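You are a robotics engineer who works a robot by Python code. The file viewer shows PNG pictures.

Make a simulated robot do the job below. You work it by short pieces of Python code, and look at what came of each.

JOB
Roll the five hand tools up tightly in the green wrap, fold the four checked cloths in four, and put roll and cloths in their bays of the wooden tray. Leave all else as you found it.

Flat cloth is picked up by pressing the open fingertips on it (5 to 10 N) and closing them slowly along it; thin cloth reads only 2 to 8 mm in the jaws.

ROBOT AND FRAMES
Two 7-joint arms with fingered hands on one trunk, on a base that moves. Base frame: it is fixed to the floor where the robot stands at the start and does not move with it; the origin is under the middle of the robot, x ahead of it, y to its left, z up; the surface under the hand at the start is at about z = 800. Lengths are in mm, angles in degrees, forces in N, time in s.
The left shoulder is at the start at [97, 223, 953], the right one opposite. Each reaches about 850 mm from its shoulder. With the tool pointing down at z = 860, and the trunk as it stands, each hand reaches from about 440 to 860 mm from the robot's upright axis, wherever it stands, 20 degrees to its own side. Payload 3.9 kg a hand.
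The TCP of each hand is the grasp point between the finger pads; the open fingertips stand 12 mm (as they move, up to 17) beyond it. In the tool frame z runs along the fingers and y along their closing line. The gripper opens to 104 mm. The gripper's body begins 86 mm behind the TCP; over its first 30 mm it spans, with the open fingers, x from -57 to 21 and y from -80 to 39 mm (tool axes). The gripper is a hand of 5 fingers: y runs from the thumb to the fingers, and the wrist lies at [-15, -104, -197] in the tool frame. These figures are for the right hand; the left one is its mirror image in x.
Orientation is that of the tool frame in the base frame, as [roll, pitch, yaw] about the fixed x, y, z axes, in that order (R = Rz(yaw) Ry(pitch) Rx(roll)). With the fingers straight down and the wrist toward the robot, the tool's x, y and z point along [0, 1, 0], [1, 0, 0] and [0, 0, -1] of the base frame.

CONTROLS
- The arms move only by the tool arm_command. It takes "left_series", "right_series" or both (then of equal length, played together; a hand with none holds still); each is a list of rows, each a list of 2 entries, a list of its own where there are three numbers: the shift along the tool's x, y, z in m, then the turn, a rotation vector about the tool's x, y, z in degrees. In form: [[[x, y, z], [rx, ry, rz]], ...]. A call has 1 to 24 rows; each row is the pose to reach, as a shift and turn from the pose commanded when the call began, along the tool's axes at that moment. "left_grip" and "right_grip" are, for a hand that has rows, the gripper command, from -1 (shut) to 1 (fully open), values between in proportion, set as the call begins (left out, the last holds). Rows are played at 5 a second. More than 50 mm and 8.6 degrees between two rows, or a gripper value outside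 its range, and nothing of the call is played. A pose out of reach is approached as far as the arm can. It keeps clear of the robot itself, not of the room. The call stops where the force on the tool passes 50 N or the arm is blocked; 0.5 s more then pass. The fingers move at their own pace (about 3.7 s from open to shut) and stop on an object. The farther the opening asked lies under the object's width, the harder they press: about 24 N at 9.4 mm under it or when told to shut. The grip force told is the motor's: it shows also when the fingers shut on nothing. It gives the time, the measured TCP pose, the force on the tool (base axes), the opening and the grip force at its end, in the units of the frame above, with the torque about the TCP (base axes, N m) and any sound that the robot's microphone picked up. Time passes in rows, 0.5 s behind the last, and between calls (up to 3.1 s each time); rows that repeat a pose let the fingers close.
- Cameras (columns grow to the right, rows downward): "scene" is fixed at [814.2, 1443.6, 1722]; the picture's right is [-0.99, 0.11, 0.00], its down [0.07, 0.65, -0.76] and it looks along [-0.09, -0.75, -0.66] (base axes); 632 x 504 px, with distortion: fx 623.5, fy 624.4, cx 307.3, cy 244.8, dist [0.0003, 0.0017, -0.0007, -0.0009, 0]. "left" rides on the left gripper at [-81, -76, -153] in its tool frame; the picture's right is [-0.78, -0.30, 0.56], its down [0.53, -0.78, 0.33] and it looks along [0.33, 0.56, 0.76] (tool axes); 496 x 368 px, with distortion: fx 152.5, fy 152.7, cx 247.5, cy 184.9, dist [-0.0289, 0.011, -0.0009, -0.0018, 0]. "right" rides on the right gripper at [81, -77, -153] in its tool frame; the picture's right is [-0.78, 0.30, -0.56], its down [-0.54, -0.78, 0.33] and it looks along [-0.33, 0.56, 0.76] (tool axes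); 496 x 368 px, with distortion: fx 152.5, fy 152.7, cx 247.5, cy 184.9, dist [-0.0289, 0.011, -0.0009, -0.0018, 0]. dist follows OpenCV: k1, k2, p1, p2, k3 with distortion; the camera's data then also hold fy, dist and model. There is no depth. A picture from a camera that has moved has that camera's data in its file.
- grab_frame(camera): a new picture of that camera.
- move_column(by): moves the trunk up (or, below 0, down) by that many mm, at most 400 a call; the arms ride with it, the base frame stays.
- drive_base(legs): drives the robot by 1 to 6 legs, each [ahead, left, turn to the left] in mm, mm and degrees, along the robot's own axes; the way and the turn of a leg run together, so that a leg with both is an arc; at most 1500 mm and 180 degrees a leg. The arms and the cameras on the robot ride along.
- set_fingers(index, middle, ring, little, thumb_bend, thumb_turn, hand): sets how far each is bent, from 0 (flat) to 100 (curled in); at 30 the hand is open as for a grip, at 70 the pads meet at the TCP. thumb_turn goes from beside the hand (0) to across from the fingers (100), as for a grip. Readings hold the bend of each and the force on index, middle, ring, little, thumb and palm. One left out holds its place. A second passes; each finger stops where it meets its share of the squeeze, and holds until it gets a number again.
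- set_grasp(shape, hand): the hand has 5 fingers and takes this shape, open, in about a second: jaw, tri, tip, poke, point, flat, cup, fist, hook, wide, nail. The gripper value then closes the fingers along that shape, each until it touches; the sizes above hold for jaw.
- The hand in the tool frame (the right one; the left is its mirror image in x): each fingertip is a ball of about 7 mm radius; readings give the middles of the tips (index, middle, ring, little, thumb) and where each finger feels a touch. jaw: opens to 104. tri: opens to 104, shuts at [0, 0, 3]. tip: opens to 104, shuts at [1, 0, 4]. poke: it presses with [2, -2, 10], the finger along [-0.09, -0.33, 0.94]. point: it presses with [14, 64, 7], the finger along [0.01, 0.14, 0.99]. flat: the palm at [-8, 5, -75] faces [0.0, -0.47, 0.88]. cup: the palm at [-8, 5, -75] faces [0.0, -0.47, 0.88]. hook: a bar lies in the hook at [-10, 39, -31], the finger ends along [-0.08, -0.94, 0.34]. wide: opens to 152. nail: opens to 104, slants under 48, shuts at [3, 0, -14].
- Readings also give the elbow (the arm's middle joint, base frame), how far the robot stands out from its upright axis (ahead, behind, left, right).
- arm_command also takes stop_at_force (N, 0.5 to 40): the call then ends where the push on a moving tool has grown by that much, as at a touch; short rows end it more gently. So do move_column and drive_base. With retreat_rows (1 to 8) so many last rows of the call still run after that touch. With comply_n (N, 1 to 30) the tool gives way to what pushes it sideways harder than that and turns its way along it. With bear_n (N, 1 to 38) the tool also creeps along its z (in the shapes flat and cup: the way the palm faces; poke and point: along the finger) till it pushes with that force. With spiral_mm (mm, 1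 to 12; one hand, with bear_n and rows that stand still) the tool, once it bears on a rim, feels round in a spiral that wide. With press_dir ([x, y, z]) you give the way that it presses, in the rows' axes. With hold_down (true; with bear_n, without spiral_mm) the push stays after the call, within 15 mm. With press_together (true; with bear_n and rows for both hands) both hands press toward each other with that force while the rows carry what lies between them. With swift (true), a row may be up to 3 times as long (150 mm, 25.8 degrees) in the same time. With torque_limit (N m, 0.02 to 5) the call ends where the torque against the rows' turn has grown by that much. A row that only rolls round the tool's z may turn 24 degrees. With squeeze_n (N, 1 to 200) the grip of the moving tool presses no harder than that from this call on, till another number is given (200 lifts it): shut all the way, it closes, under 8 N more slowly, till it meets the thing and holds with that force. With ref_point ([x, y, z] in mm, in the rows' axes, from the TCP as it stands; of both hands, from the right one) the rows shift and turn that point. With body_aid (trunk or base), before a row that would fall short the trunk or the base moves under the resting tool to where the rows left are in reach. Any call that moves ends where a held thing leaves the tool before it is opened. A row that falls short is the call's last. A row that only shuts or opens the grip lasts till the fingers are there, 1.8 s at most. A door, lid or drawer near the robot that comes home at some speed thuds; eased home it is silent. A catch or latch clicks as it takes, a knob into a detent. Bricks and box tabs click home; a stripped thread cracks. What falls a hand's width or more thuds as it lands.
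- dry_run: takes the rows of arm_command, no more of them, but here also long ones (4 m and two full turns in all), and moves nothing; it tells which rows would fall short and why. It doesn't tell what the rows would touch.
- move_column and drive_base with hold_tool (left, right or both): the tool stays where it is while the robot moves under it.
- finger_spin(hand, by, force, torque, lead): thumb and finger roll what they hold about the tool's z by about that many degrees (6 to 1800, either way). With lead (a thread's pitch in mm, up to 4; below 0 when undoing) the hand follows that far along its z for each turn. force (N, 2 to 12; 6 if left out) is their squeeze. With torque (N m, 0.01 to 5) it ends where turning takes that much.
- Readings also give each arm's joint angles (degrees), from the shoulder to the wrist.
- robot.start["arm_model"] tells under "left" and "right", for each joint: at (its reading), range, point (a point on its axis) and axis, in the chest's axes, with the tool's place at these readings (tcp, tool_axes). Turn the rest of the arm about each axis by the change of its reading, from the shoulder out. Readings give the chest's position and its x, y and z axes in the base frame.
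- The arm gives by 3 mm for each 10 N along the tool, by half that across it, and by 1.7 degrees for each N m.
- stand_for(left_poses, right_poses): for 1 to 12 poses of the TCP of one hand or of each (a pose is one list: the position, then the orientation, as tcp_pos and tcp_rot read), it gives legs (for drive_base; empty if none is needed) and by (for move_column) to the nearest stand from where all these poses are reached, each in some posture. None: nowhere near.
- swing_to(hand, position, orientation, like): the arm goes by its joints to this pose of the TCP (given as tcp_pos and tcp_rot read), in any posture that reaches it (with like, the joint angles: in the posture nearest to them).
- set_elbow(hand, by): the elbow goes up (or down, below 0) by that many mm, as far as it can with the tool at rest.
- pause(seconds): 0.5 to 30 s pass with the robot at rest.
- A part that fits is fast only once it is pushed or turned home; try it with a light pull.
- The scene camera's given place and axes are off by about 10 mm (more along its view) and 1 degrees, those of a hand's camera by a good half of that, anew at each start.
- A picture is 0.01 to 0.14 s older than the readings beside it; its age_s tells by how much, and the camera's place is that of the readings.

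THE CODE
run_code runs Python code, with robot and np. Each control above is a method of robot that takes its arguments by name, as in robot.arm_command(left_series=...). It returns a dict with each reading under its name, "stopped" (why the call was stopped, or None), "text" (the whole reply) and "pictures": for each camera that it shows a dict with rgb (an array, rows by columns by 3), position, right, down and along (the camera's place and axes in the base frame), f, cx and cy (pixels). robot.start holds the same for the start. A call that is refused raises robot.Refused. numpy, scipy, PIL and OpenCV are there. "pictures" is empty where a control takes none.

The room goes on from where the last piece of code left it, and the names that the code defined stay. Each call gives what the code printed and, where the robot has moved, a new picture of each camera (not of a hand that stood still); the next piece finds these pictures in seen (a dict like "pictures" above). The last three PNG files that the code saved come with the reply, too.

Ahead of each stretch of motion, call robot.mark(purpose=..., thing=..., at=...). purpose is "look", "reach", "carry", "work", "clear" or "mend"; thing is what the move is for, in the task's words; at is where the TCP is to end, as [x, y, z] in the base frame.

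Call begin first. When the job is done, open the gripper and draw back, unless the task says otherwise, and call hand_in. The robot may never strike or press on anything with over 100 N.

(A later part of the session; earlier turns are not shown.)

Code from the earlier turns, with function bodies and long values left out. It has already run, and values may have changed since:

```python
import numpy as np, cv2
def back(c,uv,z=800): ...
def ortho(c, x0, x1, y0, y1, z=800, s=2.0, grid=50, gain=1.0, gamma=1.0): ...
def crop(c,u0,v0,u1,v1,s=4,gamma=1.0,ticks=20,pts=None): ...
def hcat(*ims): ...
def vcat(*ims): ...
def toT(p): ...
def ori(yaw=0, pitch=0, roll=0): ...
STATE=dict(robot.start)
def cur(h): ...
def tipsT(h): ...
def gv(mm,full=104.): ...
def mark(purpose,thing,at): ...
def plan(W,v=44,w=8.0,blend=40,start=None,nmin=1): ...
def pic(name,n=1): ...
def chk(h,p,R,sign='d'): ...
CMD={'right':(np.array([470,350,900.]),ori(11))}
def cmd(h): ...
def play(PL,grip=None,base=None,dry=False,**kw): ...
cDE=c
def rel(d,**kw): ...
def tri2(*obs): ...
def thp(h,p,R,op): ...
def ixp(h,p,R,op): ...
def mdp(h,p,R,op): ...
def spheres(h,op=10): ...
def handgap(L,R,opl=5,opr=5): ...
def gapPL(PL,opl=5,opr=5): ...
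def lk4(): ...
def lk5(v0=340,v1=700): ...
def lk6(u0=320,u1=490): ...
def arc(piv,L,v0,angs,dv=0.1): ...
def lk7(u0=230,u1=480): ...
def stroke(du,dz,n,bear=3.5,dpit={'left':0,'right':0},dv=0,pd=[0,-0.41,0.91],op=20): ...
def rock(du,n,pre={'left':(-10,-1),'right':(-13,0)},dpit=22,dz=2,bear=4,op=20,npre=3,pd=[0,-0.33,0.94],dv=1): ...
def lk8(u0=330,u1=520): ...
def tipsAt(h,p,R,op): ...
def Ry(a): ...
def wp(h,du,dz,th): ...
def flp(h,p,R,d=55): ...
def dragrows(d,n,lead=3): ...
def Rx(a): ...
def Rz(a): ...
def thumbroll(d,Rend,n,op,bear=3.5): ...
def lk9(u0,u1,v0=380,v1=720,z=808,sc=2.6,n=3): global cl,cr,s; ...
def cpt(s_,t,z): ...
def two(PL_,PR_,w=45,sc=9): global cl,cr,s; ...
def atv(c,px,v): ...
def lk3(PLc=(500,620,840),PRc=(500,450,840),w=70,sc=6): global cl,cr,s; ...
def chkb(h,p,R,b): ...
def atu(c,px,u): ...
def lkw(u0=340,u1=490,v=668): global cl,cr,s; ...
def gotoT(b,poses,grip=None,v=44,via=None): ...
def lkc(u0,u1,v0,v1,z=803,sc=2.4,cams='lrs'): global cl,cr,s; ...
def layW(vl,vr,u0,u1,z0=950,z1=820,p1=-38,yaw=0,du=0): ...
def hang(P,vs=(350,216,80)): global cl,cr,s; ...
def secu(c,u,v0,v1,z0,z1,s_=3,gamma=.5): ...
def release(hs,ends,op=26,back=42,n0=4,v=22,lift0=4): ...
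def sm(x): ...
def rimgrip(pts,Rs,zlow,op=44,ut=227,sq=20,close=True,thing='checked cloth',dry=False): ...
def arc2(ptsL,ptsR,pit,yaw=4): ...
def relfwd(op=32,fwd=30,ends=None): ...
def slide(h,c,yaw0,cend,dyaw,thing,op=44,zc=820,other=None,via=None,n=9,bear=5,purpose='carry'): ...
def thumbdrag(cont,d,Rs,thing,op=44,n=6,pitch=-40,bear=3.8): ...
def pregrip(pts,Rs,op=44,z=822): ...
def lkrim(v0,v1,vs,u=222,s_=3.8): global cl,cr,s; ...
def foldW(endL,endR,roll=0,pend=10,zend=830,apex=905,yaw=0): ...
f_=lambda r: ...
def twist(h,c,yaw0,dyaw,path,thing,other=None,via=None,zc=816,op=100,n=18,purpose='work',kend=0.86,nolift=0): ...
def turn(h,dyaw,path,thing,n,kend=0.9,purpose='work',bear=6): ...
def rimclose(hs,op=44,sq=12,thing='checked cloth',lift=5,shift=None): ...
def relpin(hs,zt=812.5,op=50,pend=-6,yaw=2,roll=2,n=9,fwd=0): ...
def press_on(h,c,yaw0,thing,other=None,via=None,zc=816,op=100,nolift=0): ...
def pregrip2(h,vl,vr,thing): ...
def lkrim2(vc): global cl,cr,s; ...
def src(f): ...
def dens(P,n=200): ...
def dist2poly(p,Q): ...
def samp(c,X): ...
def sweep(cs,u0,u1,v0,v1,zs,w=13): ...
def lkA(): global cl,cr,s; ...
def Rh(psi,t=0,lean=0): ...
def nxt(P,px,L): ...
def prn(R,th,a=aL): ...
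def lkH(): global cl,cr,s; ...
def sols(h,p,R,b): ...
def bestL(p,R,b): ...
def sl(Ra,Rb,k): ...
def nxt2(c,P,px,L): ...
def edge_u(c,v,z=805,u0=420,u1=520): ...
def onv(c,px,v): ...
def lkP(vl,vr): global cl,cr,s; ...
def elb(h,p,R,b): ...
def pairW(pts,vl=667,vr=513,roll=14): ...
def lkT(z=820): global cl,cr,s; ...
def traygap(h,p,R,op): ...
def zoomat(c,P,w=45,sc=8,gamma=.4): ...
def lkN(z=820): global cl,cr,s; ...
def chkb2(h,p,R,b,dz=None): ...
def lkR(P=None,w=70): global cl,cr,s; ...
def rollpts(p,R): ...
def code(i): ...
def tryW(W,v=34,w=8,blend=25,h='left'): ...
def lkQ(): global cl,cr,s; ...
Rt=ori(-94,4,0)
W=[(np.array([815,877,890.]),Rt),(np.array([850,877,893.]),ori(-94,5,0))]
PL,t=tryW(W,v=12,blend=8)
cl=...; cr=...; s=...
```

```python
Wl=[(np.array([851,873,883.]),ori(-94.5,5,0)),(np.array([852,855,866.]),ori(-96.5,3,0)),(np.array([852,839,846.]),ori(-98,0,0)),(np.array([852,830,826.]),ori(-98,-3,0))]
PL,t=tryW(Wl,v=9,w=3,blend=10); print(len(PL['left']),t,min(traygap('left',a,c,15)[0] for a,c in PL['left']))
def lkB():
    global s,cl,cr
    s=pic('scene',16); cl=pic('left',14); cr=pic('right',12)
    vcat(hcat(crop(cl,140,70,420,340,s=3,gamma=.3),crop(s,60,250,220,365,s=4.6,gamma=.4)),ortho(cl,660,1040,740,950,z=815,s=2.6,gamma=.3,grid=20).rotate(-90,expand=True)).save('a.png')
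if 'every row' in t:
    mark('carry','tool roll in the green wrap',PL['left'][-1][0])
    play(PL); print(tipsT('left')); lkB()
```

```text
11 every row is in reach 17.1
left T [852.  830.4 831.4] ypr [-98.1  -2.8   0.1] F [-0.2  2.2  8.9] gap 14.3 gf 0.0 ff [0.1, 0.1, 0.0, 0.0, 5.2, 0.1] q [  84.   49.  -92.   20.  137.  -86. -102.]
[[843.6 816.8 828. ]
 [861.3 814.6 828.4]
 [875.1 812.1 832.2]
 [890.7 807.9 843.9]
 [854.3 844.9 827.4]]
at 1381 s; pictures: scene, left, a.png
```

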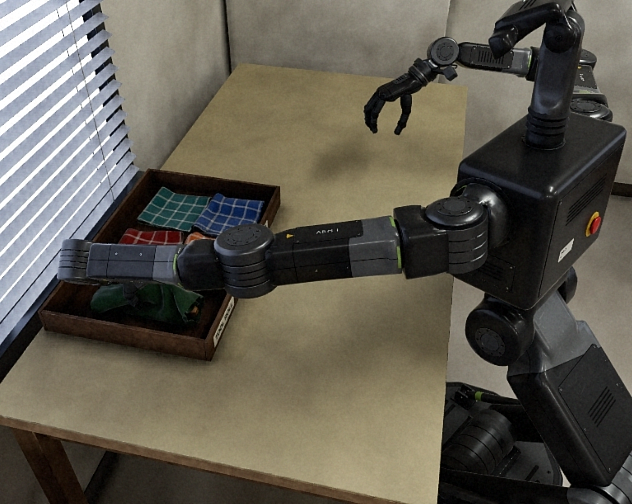

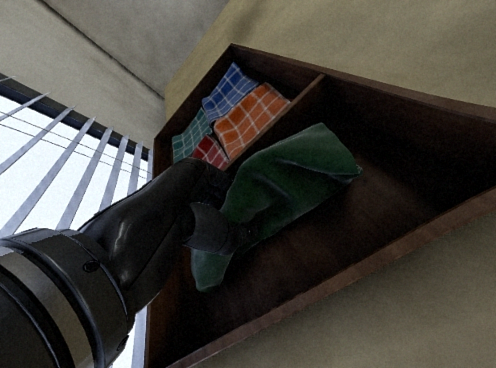

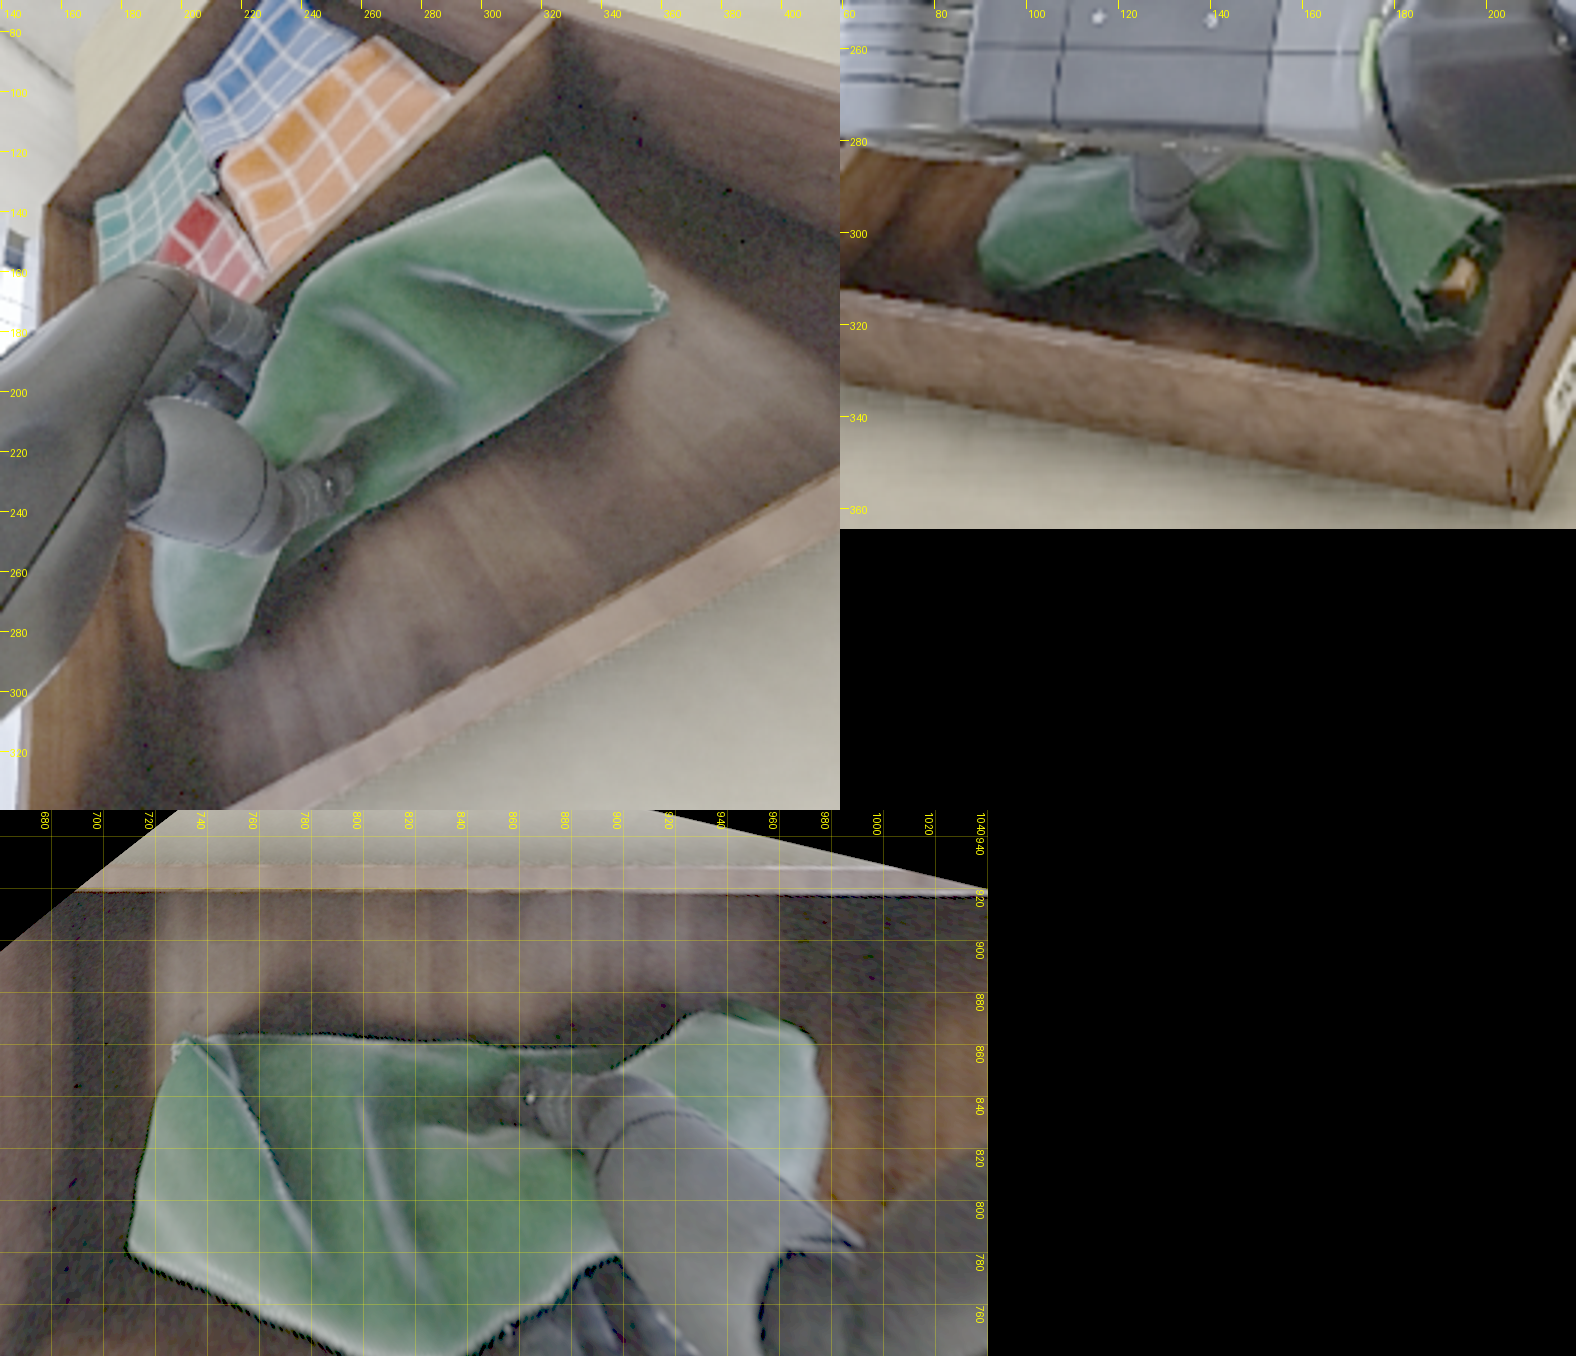

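```python
CMD.clear(); p,R=cur('left')
rows=[]; ops=[]
for i in range(1,13):
    op=min(76,14.5+5.6*i); ops.append(op)
    z=833+ (0 if op<48 else (op-48)**1.5*0.09)
    rows.append((np.array([853,830.5+min(13,(op-14.5)/2),z]),ori(-98+2*min(1,i/8),-3+2*min(1,i/8),0)))
rows+= [(np.array([852,843,z]),ori(-96,-1,0)) for z in (856,872,890,902,908)]; ops+=[76]*5
print([traygap('left',a,c,o)[0] for (a,c),o in zip(rows,ops)],[round(a[2]) for a,c in rows])
r=play({'left':rows},dry=True)
if 'every row' in r['text']:
    mark('clear','tool roll in the green wrap',rows[-1][0])
    play({'left':rows},grip={'left':gv(76)}); lkB()
```

```text
[20.7, 20.7, 17.9, 14.6, 12.3, 11.3, 11.5, 11.7, 9.0, 6.6, 5.3, 5.3, 11.7, 19.2, 31.1, 41.1, 46.4] [833, 833, 833, 833, 833, 833, 834, 836, 839, 843, 846, 846, 856, 872, 890, 902, 908]
dry 17 every row is in reach
left fingertips at the last pose, as now bent (base frame): [[1059.0, 526.0, 900.0], [1074.0, 519.0, 900.0], [1089.0, 513.0, 904.0], [1102.0, 505.0, 916.0], [1076.0, 551.0, 901.0]]
left T [851.5 842.5 904.1] ypr [-96.3  -1.6  -0.3] F [ 0.   0.  -0.2] gap 75.9 gf 0.1 ff [0.0, 0.1, 0.0, 0.0, 0.1, 0.0] q [ 95.  56. -97.  31. 135. -87. -92.]
at 1386 s; pictures: scene, left, a.png
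```

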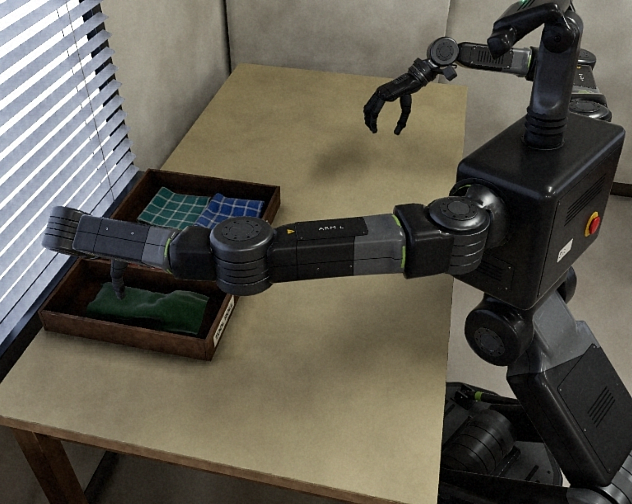

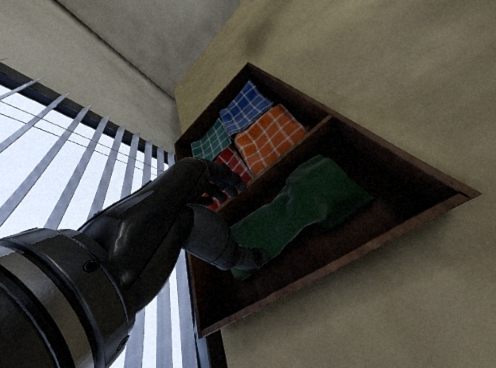

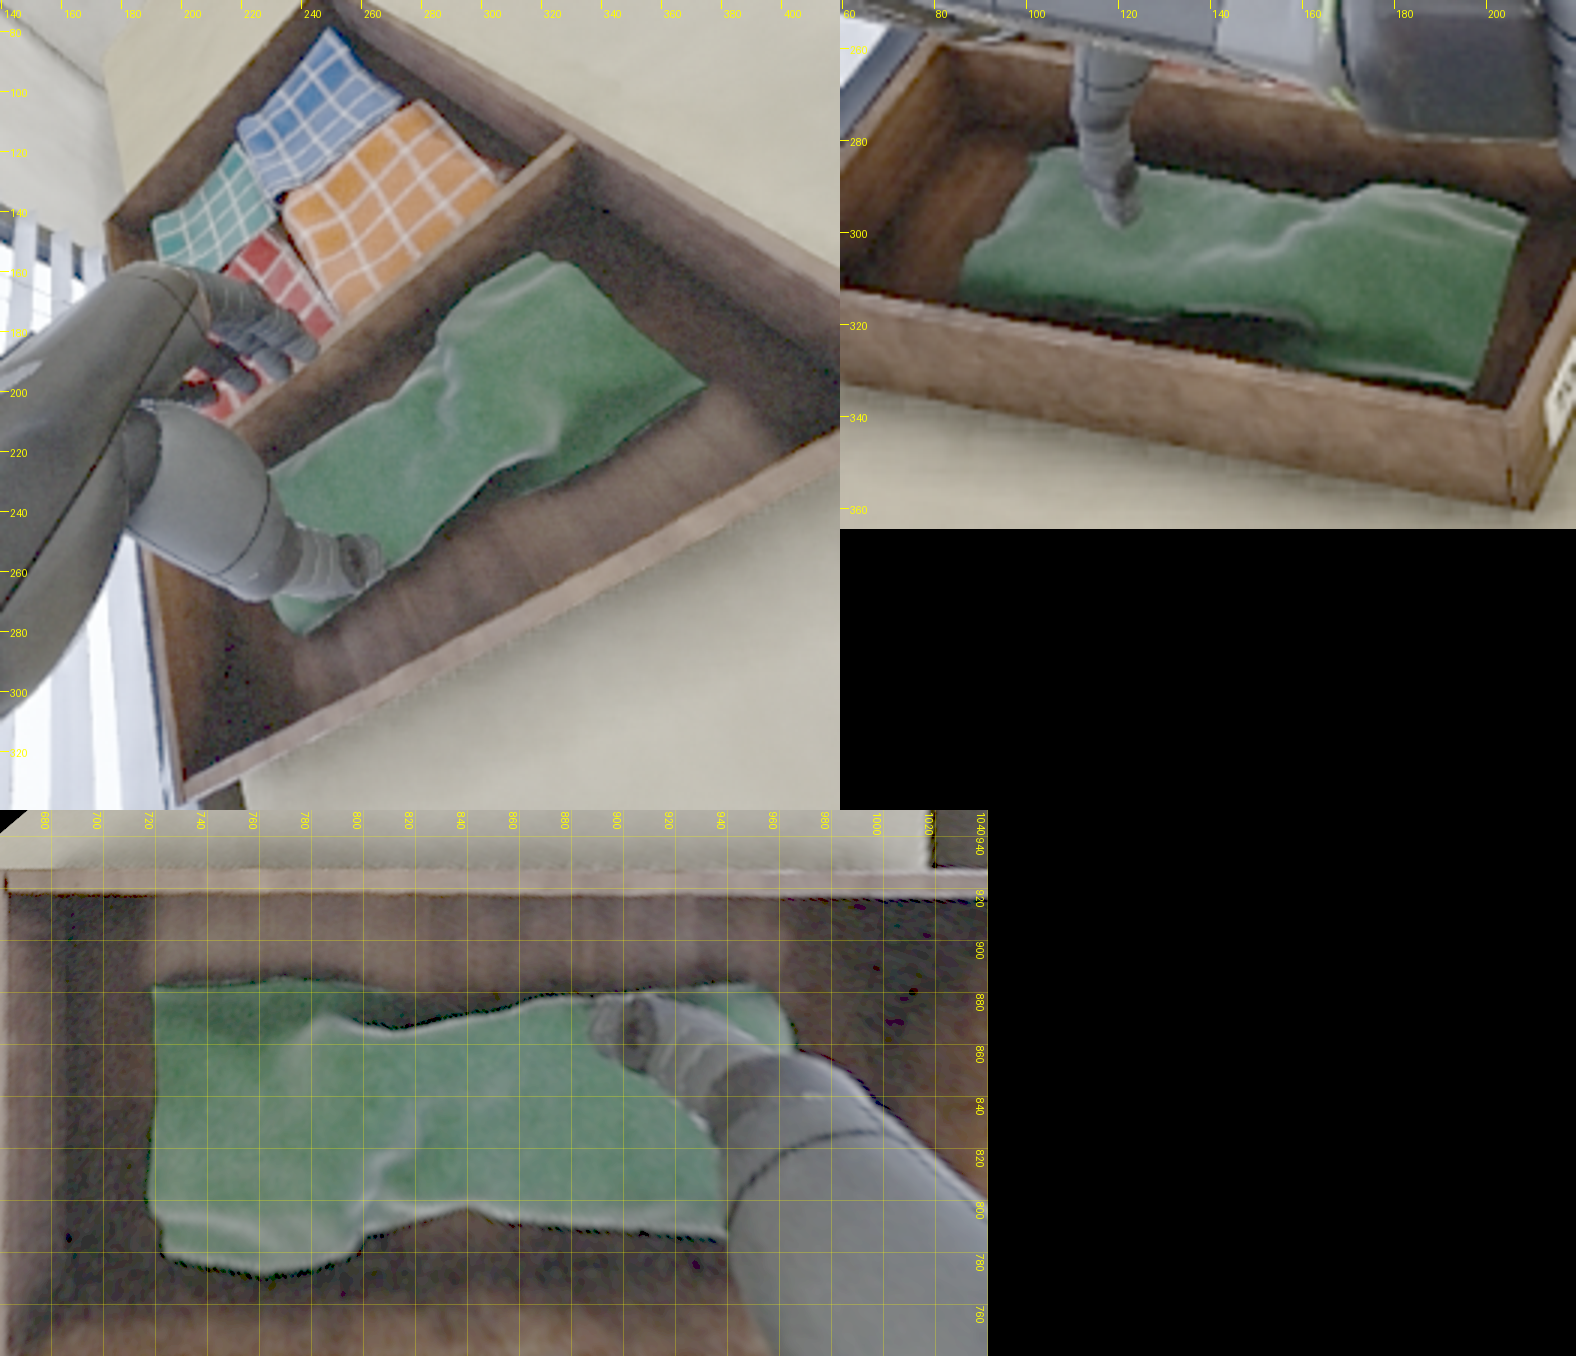

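```python
CMD.clear()
W=[(np.array([800,855,915.]),ori(-60,-2,0)),(np.array([735,862,912.]),ori(-14,-3,0))]
PL,t=tryW(W,v=34,w=8,blend=25); print(len(PL['left']),t,min(traygap('left',a,c,76)[0] for a,c in PL['left']))
if 'every row' in t:
    mark('clear','tool roll in the green wrap',PL['left'][-1][0])
    clB=cl; play(PL); print(toT(STATE['left_elbow']))
    s=pic('scene',20); cl=pic('left',20); print(cl['position'])
    vcat(ortho(cl,660,1040,740,950,z=812,s=3.2,gamma=.3,grid=20).rotate(-90,expand=True),ortho(s,660,1040,740,950,z=812,s=3.2,gamma=.38,grid=20).rotate(-90,expand=True)).save('a.png')
    zoomat(cl,(770,820,815),w=70,sc=8,gamma=.3).save('b.png')
```

```text
12 every row is in reach 42.8
left T [734.6 860.7 911.4] ypr [-13.9  -3.1   0.2] F [ 0.1 -0.2 -0.1] gap 75.9 gf 0.0 ff [0.0, 0.1, 0.0, 0.0, 0.1, 0.1] q [ 99.  95. -97. 118.  59. -58.  48.]
[ 429.2 1132.  1117. ]
[ 637.1  800.4 1057.2]
at 1389 s; pictures: scene, left, a.png, b.png
```

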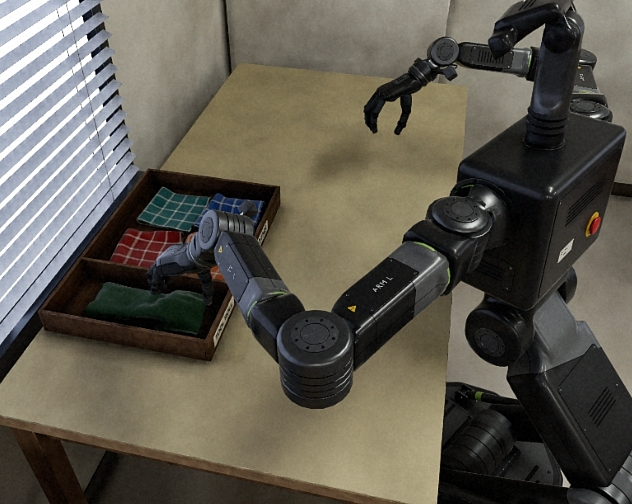

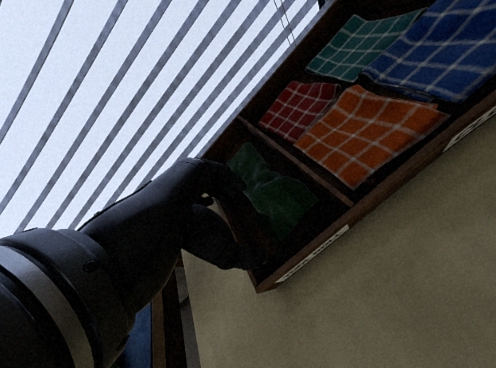

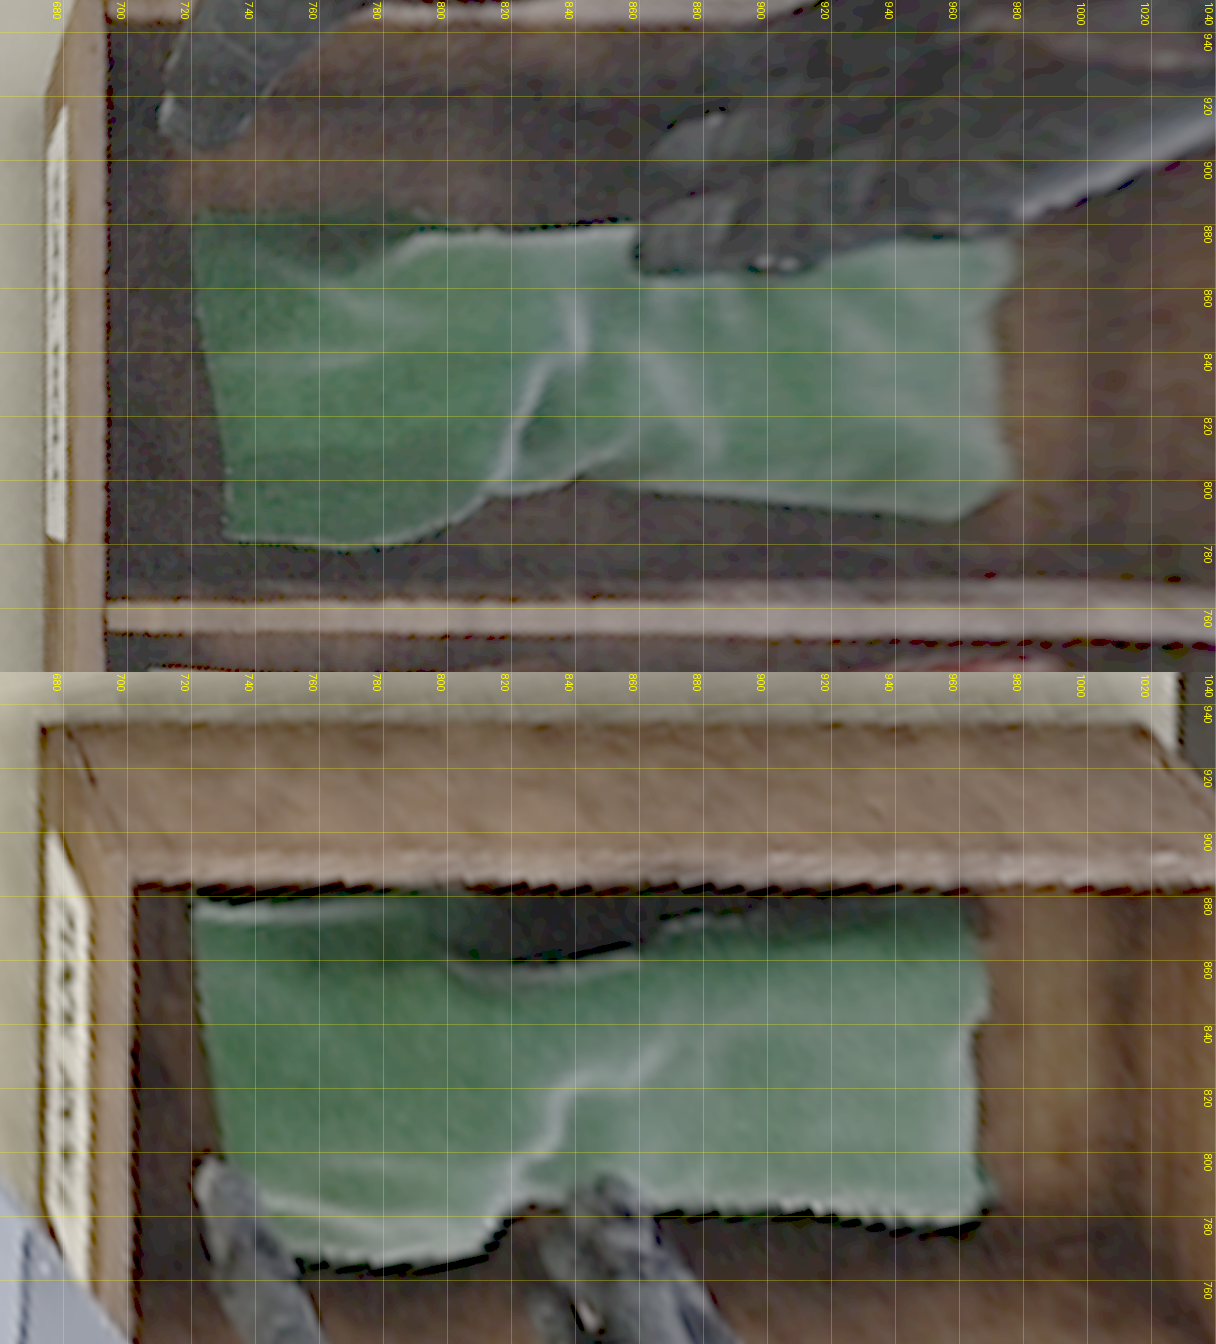

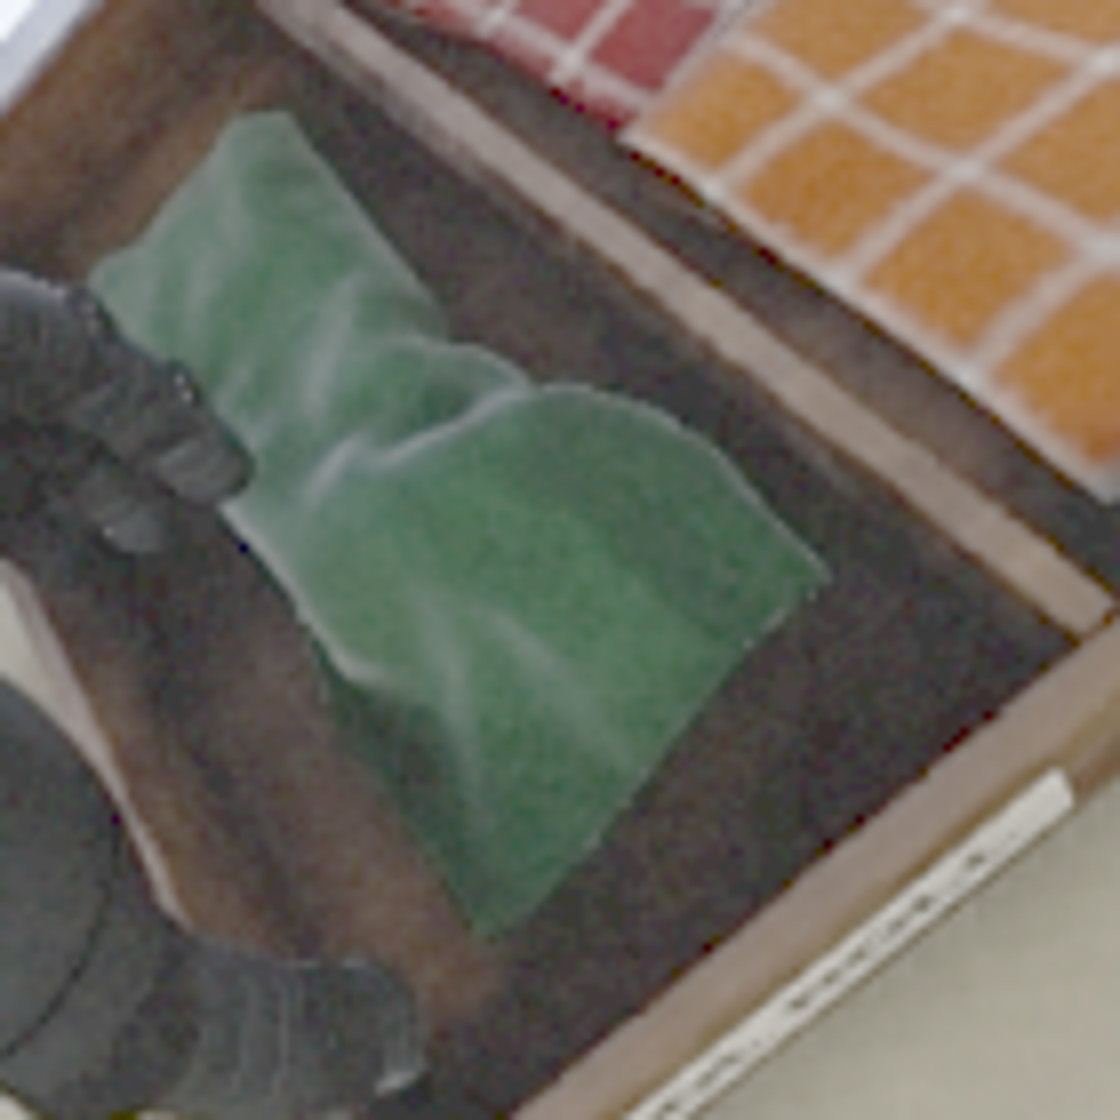

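```python
def tg(h,p,R,op):
    S=spheres(h,op); X=p+S[:,:3]@R.T
    B=[((674,410,800),(684,928,856)),((1012,410,800),(1026,928,856)),((675,760,800),(1026,771,856)),((675,918,800),(1026,929,856))]
    d=np.array([np.linalg.norm(np.maximum(0,np.maximum(np.array(a)-X,X-np.array(b))),axis=1)-S[:,3] for a,b in B]); i,j=np.unravel_index(d.argmin(),d.shape)
    return round(float(d.min()),1),int(i),int(j)
for op in (76,90):
  for pt in (-26,-32,-38):
    for rl in (0,10):
        R=ori(0,pt,rl); out=[]
        for T_ in ((775,897,815),(790,897,815),(940,897,815)):
            p,_=thp('left',T_,R,op); out.append(tg('left',p,R,op))
        X=p+spheres('left',op)[:,:3]@R.T
        print(op,pt,rl,out,'index',X[0].round(),'j1',X[30].round(),'j2',X[31].round(),'j3',X[32].round(),chk('left',*thp('left',(780,897,815),R,op))[0],chk('left',p,R)[0])
```

```text
76 -26 0 [(-6.0, 3, 10), (-6.0, 3, 10), (-8.0, 1, 0)] index [1023.  889.  854.] j1 [920. 897. 829.] j2 [900. 897. 849.] j3 [891. 897. 875.] 37 61
76 -26 10 [(-1.4, 3, 10), (-1.4, 3, 10), (-8.0, 1, 0)] index [1024.  890.  853.] j1 [920. 894. 828.] j2 [901. 889. 849.] j3 [892. 884. 874.] 36 62
76 -32 0 [(2.3, 3, 10), (2.3, 3, 10), (-1.1, 1, 0)] index [1019.  889.  863.] j1 [919. 897. 826.] j2 [897. 897. 845.] j3 [886. 897. 869.] 35 65
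76 -32 10 [(4.9, 3, 5), (4.9, 3, 5), (-2.2, 1, 0)] index [1019.  890.  862.] j1 [919. 894. 826.] j2 [897. 889. 844.] j3 [886. 884. 868.] 34 66
76 -38 0 [(4.0, 3, 32), (4.0, 3, 32), (4.0, 3, 32)] index [1013.  889.  871.] j1 [918. 897. 824.] j2 [894. 897. 840.] j3 [880. 897. 863.] 34 67
76 -38 10 [(11.1, 3, 5), (11.1, 3, 5), (5.8, 1, 0)] index [1014.  890.  870.] j1 [918. 894. 824.] j2 [895. 889. 840.] j3 [881. 884. 863.] 33 68
90 -26 0 [(0.2, 3, 10), (0.2, 3, 10), (2.7, 1, 0)] index [1036.  889.  861.] j1 [920. 897. 829.] j2 [902. 897. 850.] j3 [896. 897. 877.] 38 59
90 -26 10 [(3.6, 3, 5), (3.6, 3, 5), (2.8, 1, 0)] index [1036.  890.  859.] j1 [920. 894. 828.] j2 [903. 889. 849.] j3 [896. 884. 876.] 37 60
90 -32 0 [(6.7, 3, 31), (6.7, 3, 31), (6.7, 3, 31)] index [1030.  889.  870.] j1 [919. 897. 826.] j2 [899. 897. 846.] j3 [890. 897. 872.] 36 63
90 -32 10 [(10.7, 3, 5), (10.7, 3, 5), (6.2, 1, 0)] index [1031.  890.  869.] j1 [919. 894. 826.] j2 [899. 889. 845.] j3 [890. 884. 871.] 35 64
90 -38 0 [(5.2, 3, 32), (5.2, 3, 32), (5.2, 3, 32)] index [1024.  889.  879.] j1 [918. 897. 824.] j2 [896. 897. 841.] j3 [884. 897. 866.] 34 66
90 -38 10 [(12.7, 3, 29), (12.7, 3, 29), (12.7, 3, 29)] index [1025.  890.  878.] j1 [918. 894. 824.] j2 [896. 889. 841.] j3 [885. 884. 866.] 33 67
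at 1389 s; pictures: none, as the robot has not moved
```

```python
Rs_=ori(0,-38,8); op=84
W1=[thp('left',(770,897,880),Rs_,op),thp('left',(772,897,815.5),Rs_,op)]
PL1=plan({'left':W1},v=22,w=7,blend=15,start={'left':cmd('left')})
PL2=plan({'left':[thp('left',(772,842,815.5),Rs_,op)]},v=8,start={'left':PL1['left'][-1]})
PL={'left':PL1['left']+PL2['left']}; print(min(tg('left',a,c,op)[0] for a,c in PL['left'])); r=play(PL,dry=True)
def lkB2():
    global s,cl
    s=pic('scene',16); cl=pic('left',16)
    vcat(hcat(crop(cl,150,110,390,320,s=3.4,gamma=.3),crop(s,70,245,230,365,s=4.6,gamma=.4)),ortho(cl,660,1040,740,950,z=815,s=2.6,gamma=.3,grid=20).rotate(-90,expand=True)).save('a.png')
if 'every row' in r['text']:
    mark('reach','tool roll in the green wrap',PL1['left'][-1][0]); r=play(PL1,grip={'left':gv(op)}); print(toT(STATE['left_elbow']),tipsT('left')[4])
    if not r['stopped'] and abs(STATE['left_wrist_force'][2])<3:
        mark('work','tool roll in the green wrap',PL2['left'][-1][0]); play(PL2,stop_at_force=4); print(tipsT('left')[4])
    lkB2()
```

```text
12.6
dry 19 every row is in reach
left fingertips at the last pose, as now bent (base frame): [[1065.0, 533.0, 873.0], [1069.0, 550.0, 874.0], [1070.0, 566.0, 879.0], [1064.0, 581.0, 890.0], [998.0, 561.0, 818.0]]
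left T [809.1 896.1 849.1] ypr [  0.1 -38.1   8.1] F [-1.1 -0.8  2.7] gap 83.6 gf 0.1 ff [0.0, 0.1, 0.0, 0.1, 2.9, 0.1] q [  91.   85. -122.  113.  -14.  -66.  113.]
[ 475.4 1099.7 1108. ] [771.5 896.1 816.2]
STOPPED: stopped in row 9 (left hand): the force on the tool changed by as much as was asked; the commanded pose now lies on the row's line, as far along as the tool got
left T [809.  847.1 849.6] ypr [  0.1 -37.9   8.1] F [-0.1 -0.9  4. ] gap 84.7 gf 0.1 ff [0.0, 0.0, 0.0, 0.0, 3.6, 0.0] q [  90.   77. -120.  113.  -10.  -73.  112.]
[771.7 845.  817.1]
at 1395 s; pictures: scene, left, a.png
```

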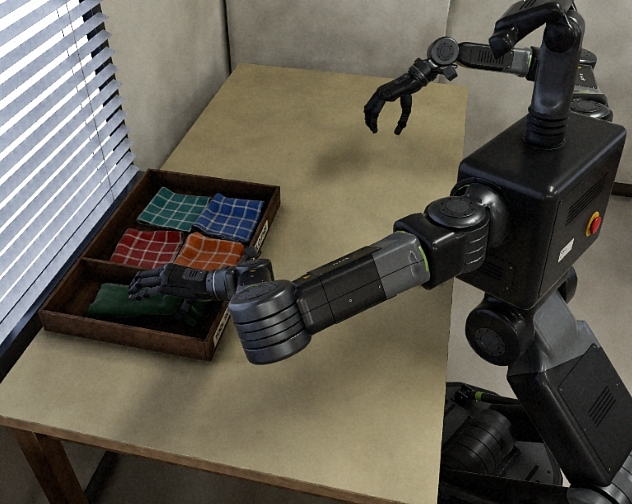

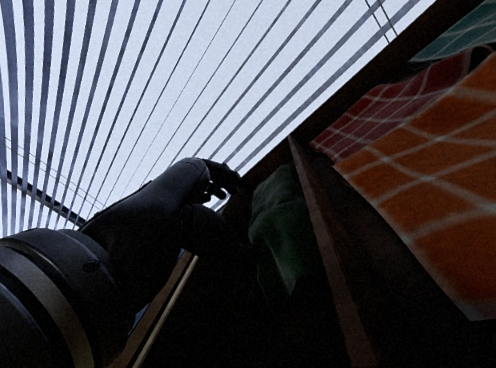

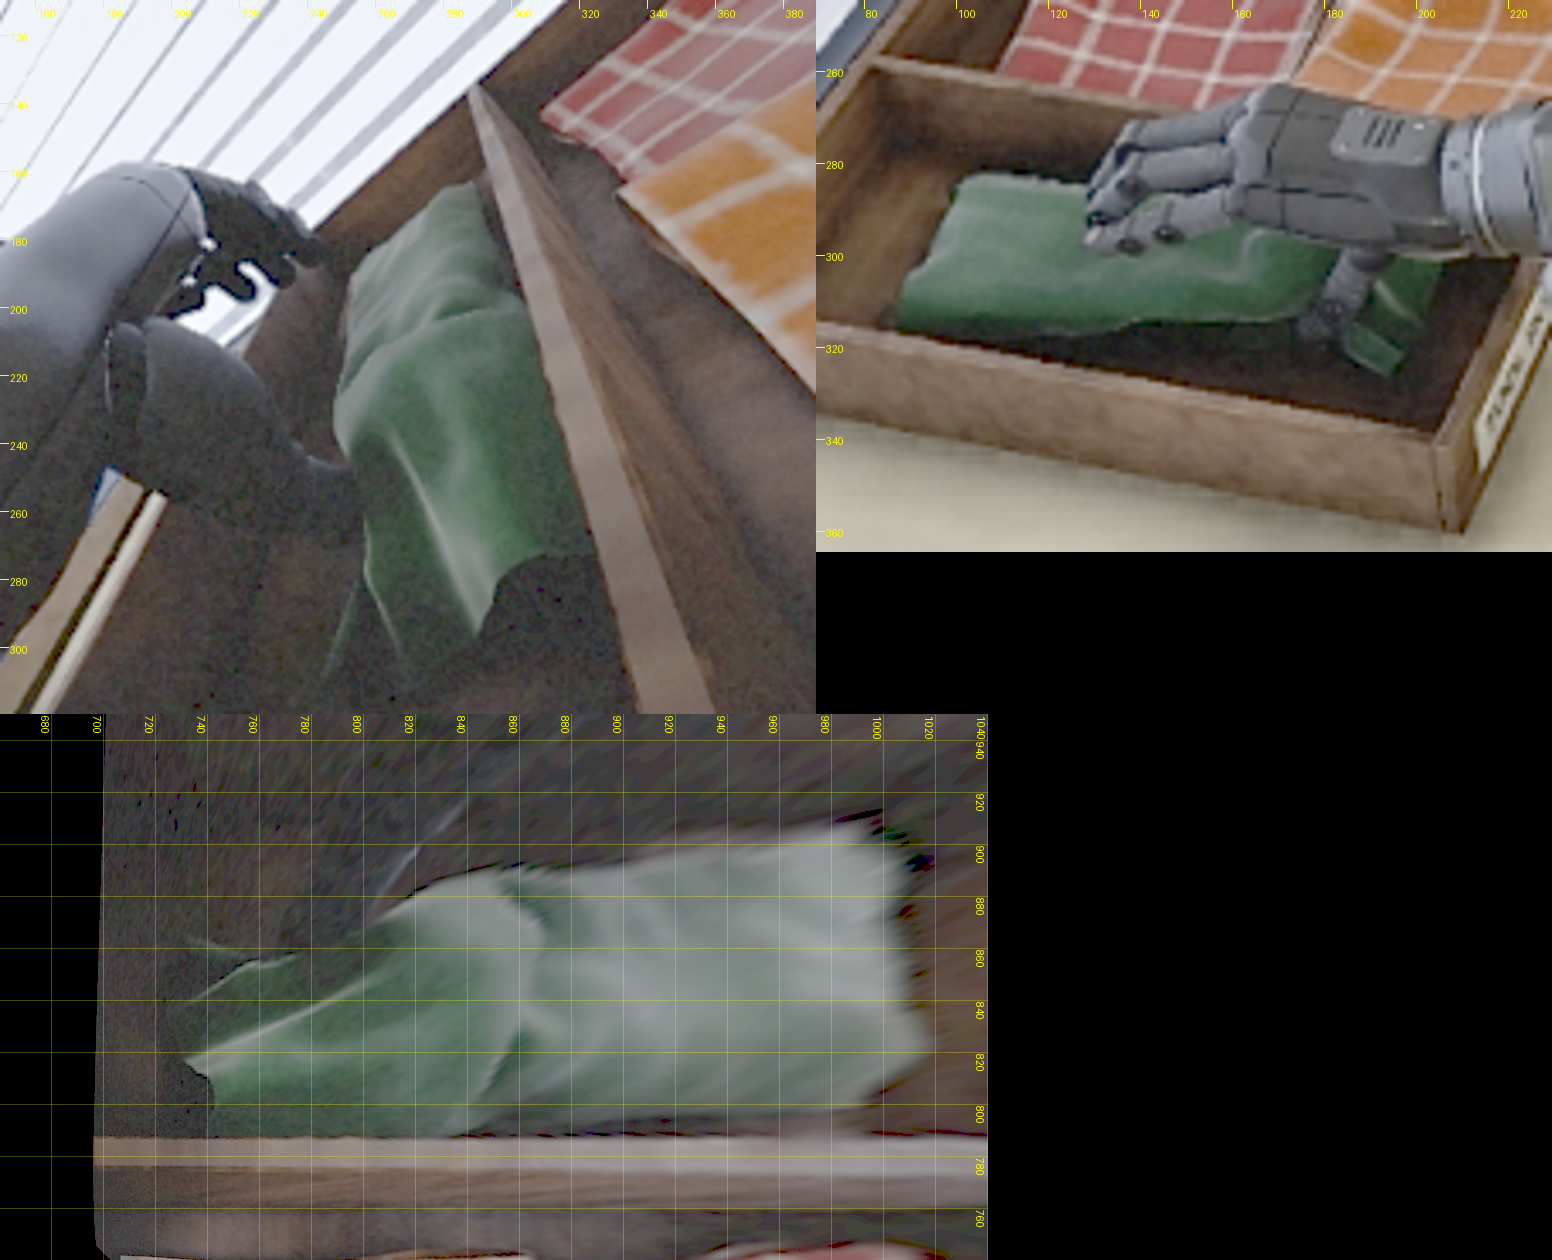

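```python
CMD.clear()
W1=[thp('left',(772,856,821),Rs_,op),thp('left',(790,886,842),Rs_,op),thp('left',(860,896,858),Rs_,op),thp('left',(918,897,850),Rs_,op)]
PL,t=tryW(W1,v=20,blend=12); print(t,min(tg('left',a,c,op)[0] for a,c in PL['left']))
if 'every row' in t:
    mark('reach','tool roll in the green wrap',PL['left'][-1][0]); play(PL); print(toT(STATE['left_elbow']),tipsT('left')[[0,4]])
    lkB2(); print(cl['position'])
    ortho(s,660,1040,740,950,z=812,s=3.2,gamma=.38,grid=20).rotate(-90,expand=True).save('b.png')
```

```text
every row is in reach 12.7
left T [956.2 897.5 881.8] ypr [  0.1 -38.    8.3] F [-0.1 -0.7  0.1] gap 82.6 gf 0.1 ff [0.0, 0.1, 0.1, 0.0, 0.1, 0.1] q [  93.   71. -115.   81.   -2.  -45.  107.]
[ 530.7 1043.  1110. ] [[997.3 892.9 907.9]
 [918.8 897.3 848.9]]
[814.8 795.3 945.6]
at 1397 s; pictures: scene, left, a.png, b.png
```

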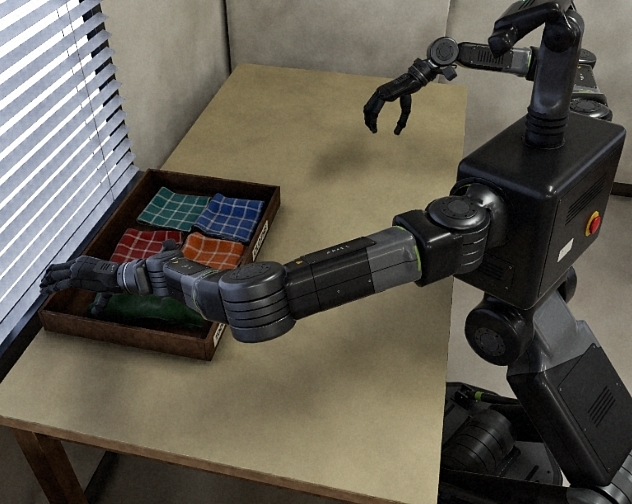

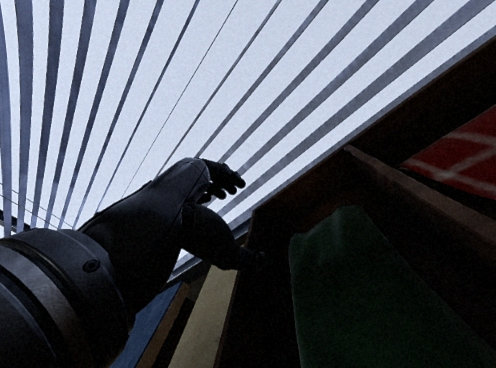

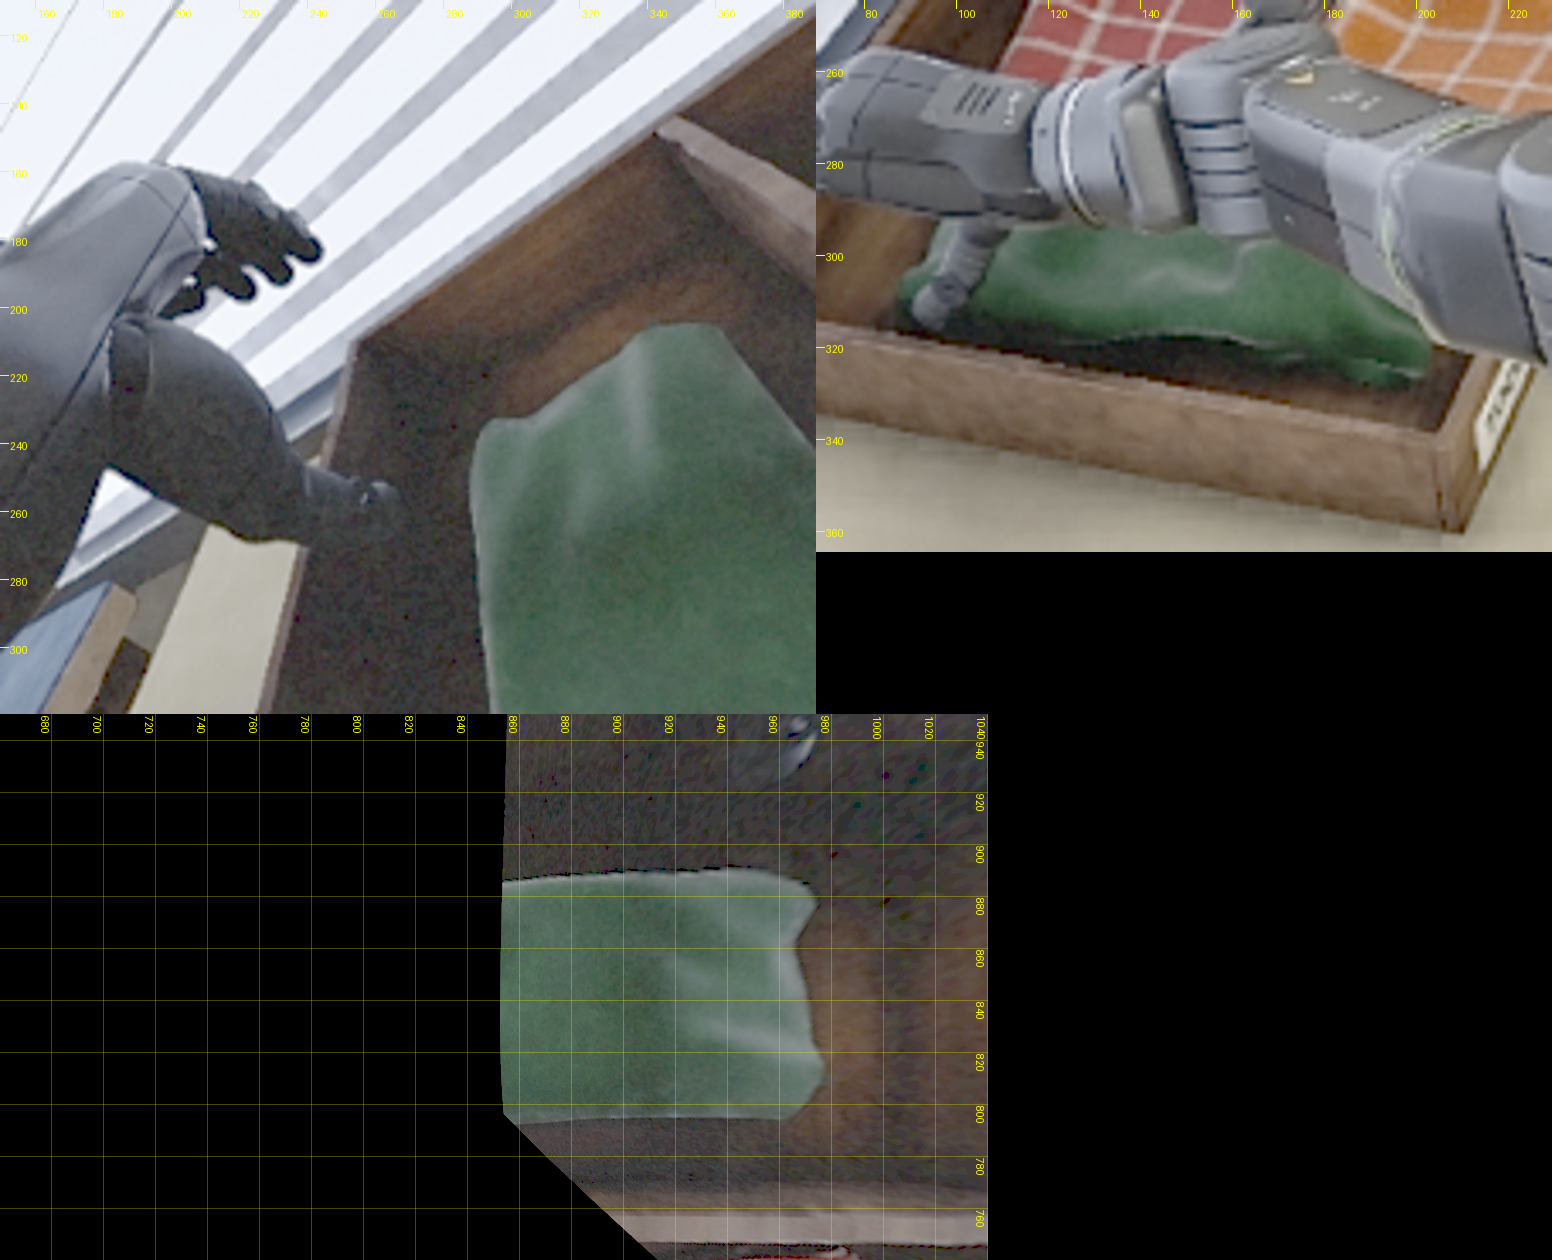

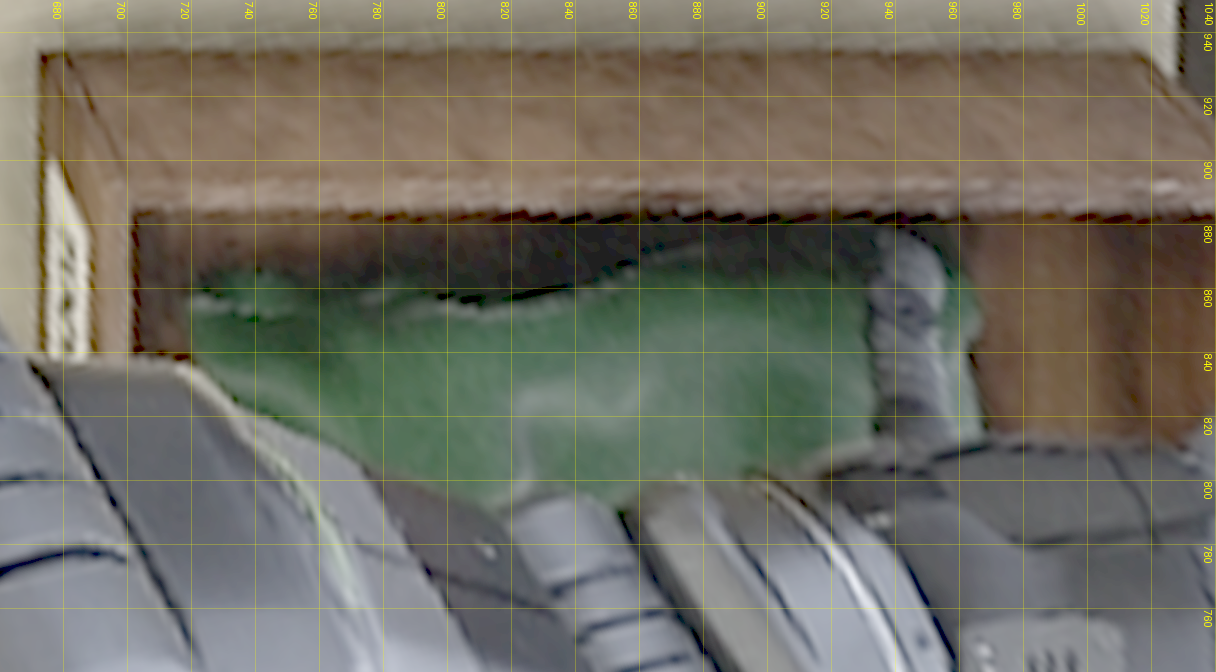

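```python
PL1=plan({'left':[thp('left',(925,898,830),Rs_,op),thp('left',(926,898,818.5),Rs_,op)]},v=14,blend=8,start={'left':cmd('left')})
PL2=plan({'left':[thp('left',(926,848,818.5),Rs_,op)]},v=8,start={'left':PL1['left'][-1]})
PL={'left':PL1['left']+PL2['left']}; print(min(tg('left',a,c,op)[0] for a,c in PL['left'])); r=play(PL,dry=True)
if 'every row' in r['text']:
    mark('reach','tool roll in the green wrap',PL1['left'][-1][0]); r=play(PL1); print(tipsT('left')[4])
    if not r['stopped'] and abs(STATE['left_wrist_force'][2])<3:
        mark('work','tool roll in the green wrap',PL2['left'][-1][0]); play(PL2,stop_at_force=4); print(tipsT('left')[4])
    s=pic('scene',16); cl=pic('left',16)
    hcat(crop(cl,170,120,400,368,s=3.2,gamma=.3),crop(s,60,245,230,365,s=4.6,gamma=.4)).save('a.png')
```

```text
11.6
dry 12 every row is in reach
left fingertips at the last pose, as now bent (base frame): [[1217.0, 492.0, 878.0], [1221.0, 508.0, 880.0], [1223.0, 525.0, 885.0], [1217.0, 540.0, 898.0], [1144.0, 522.0, 818.0]]
left T [964.6 899.6 851.2] ypr [  0.1 -38.    8.3] F [-0.2 -0.6  0.2] gap 82.6 gf 0.0 ff [0.0, 0.0, 0.0, 0.0, 0.0, 0.0] q [  88.   68. -114.   75.   -6.  -44.  113.]
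[927.3 899.4 818.3]
left T [964.5 849.7 851.9] ypr [ -0.  -38.    8.3] F [0.2 1.1 1.2] gap 82.6 gf 0.0 ff [0.0, 0.0, 0.1, 0.0, 0.0, 0.0] q [  89.   63. -115.   76.   -2.  -49.  111.]
[927.2 849.6 819. ]
at 1402 s; pictures: scene, left, a.png
```

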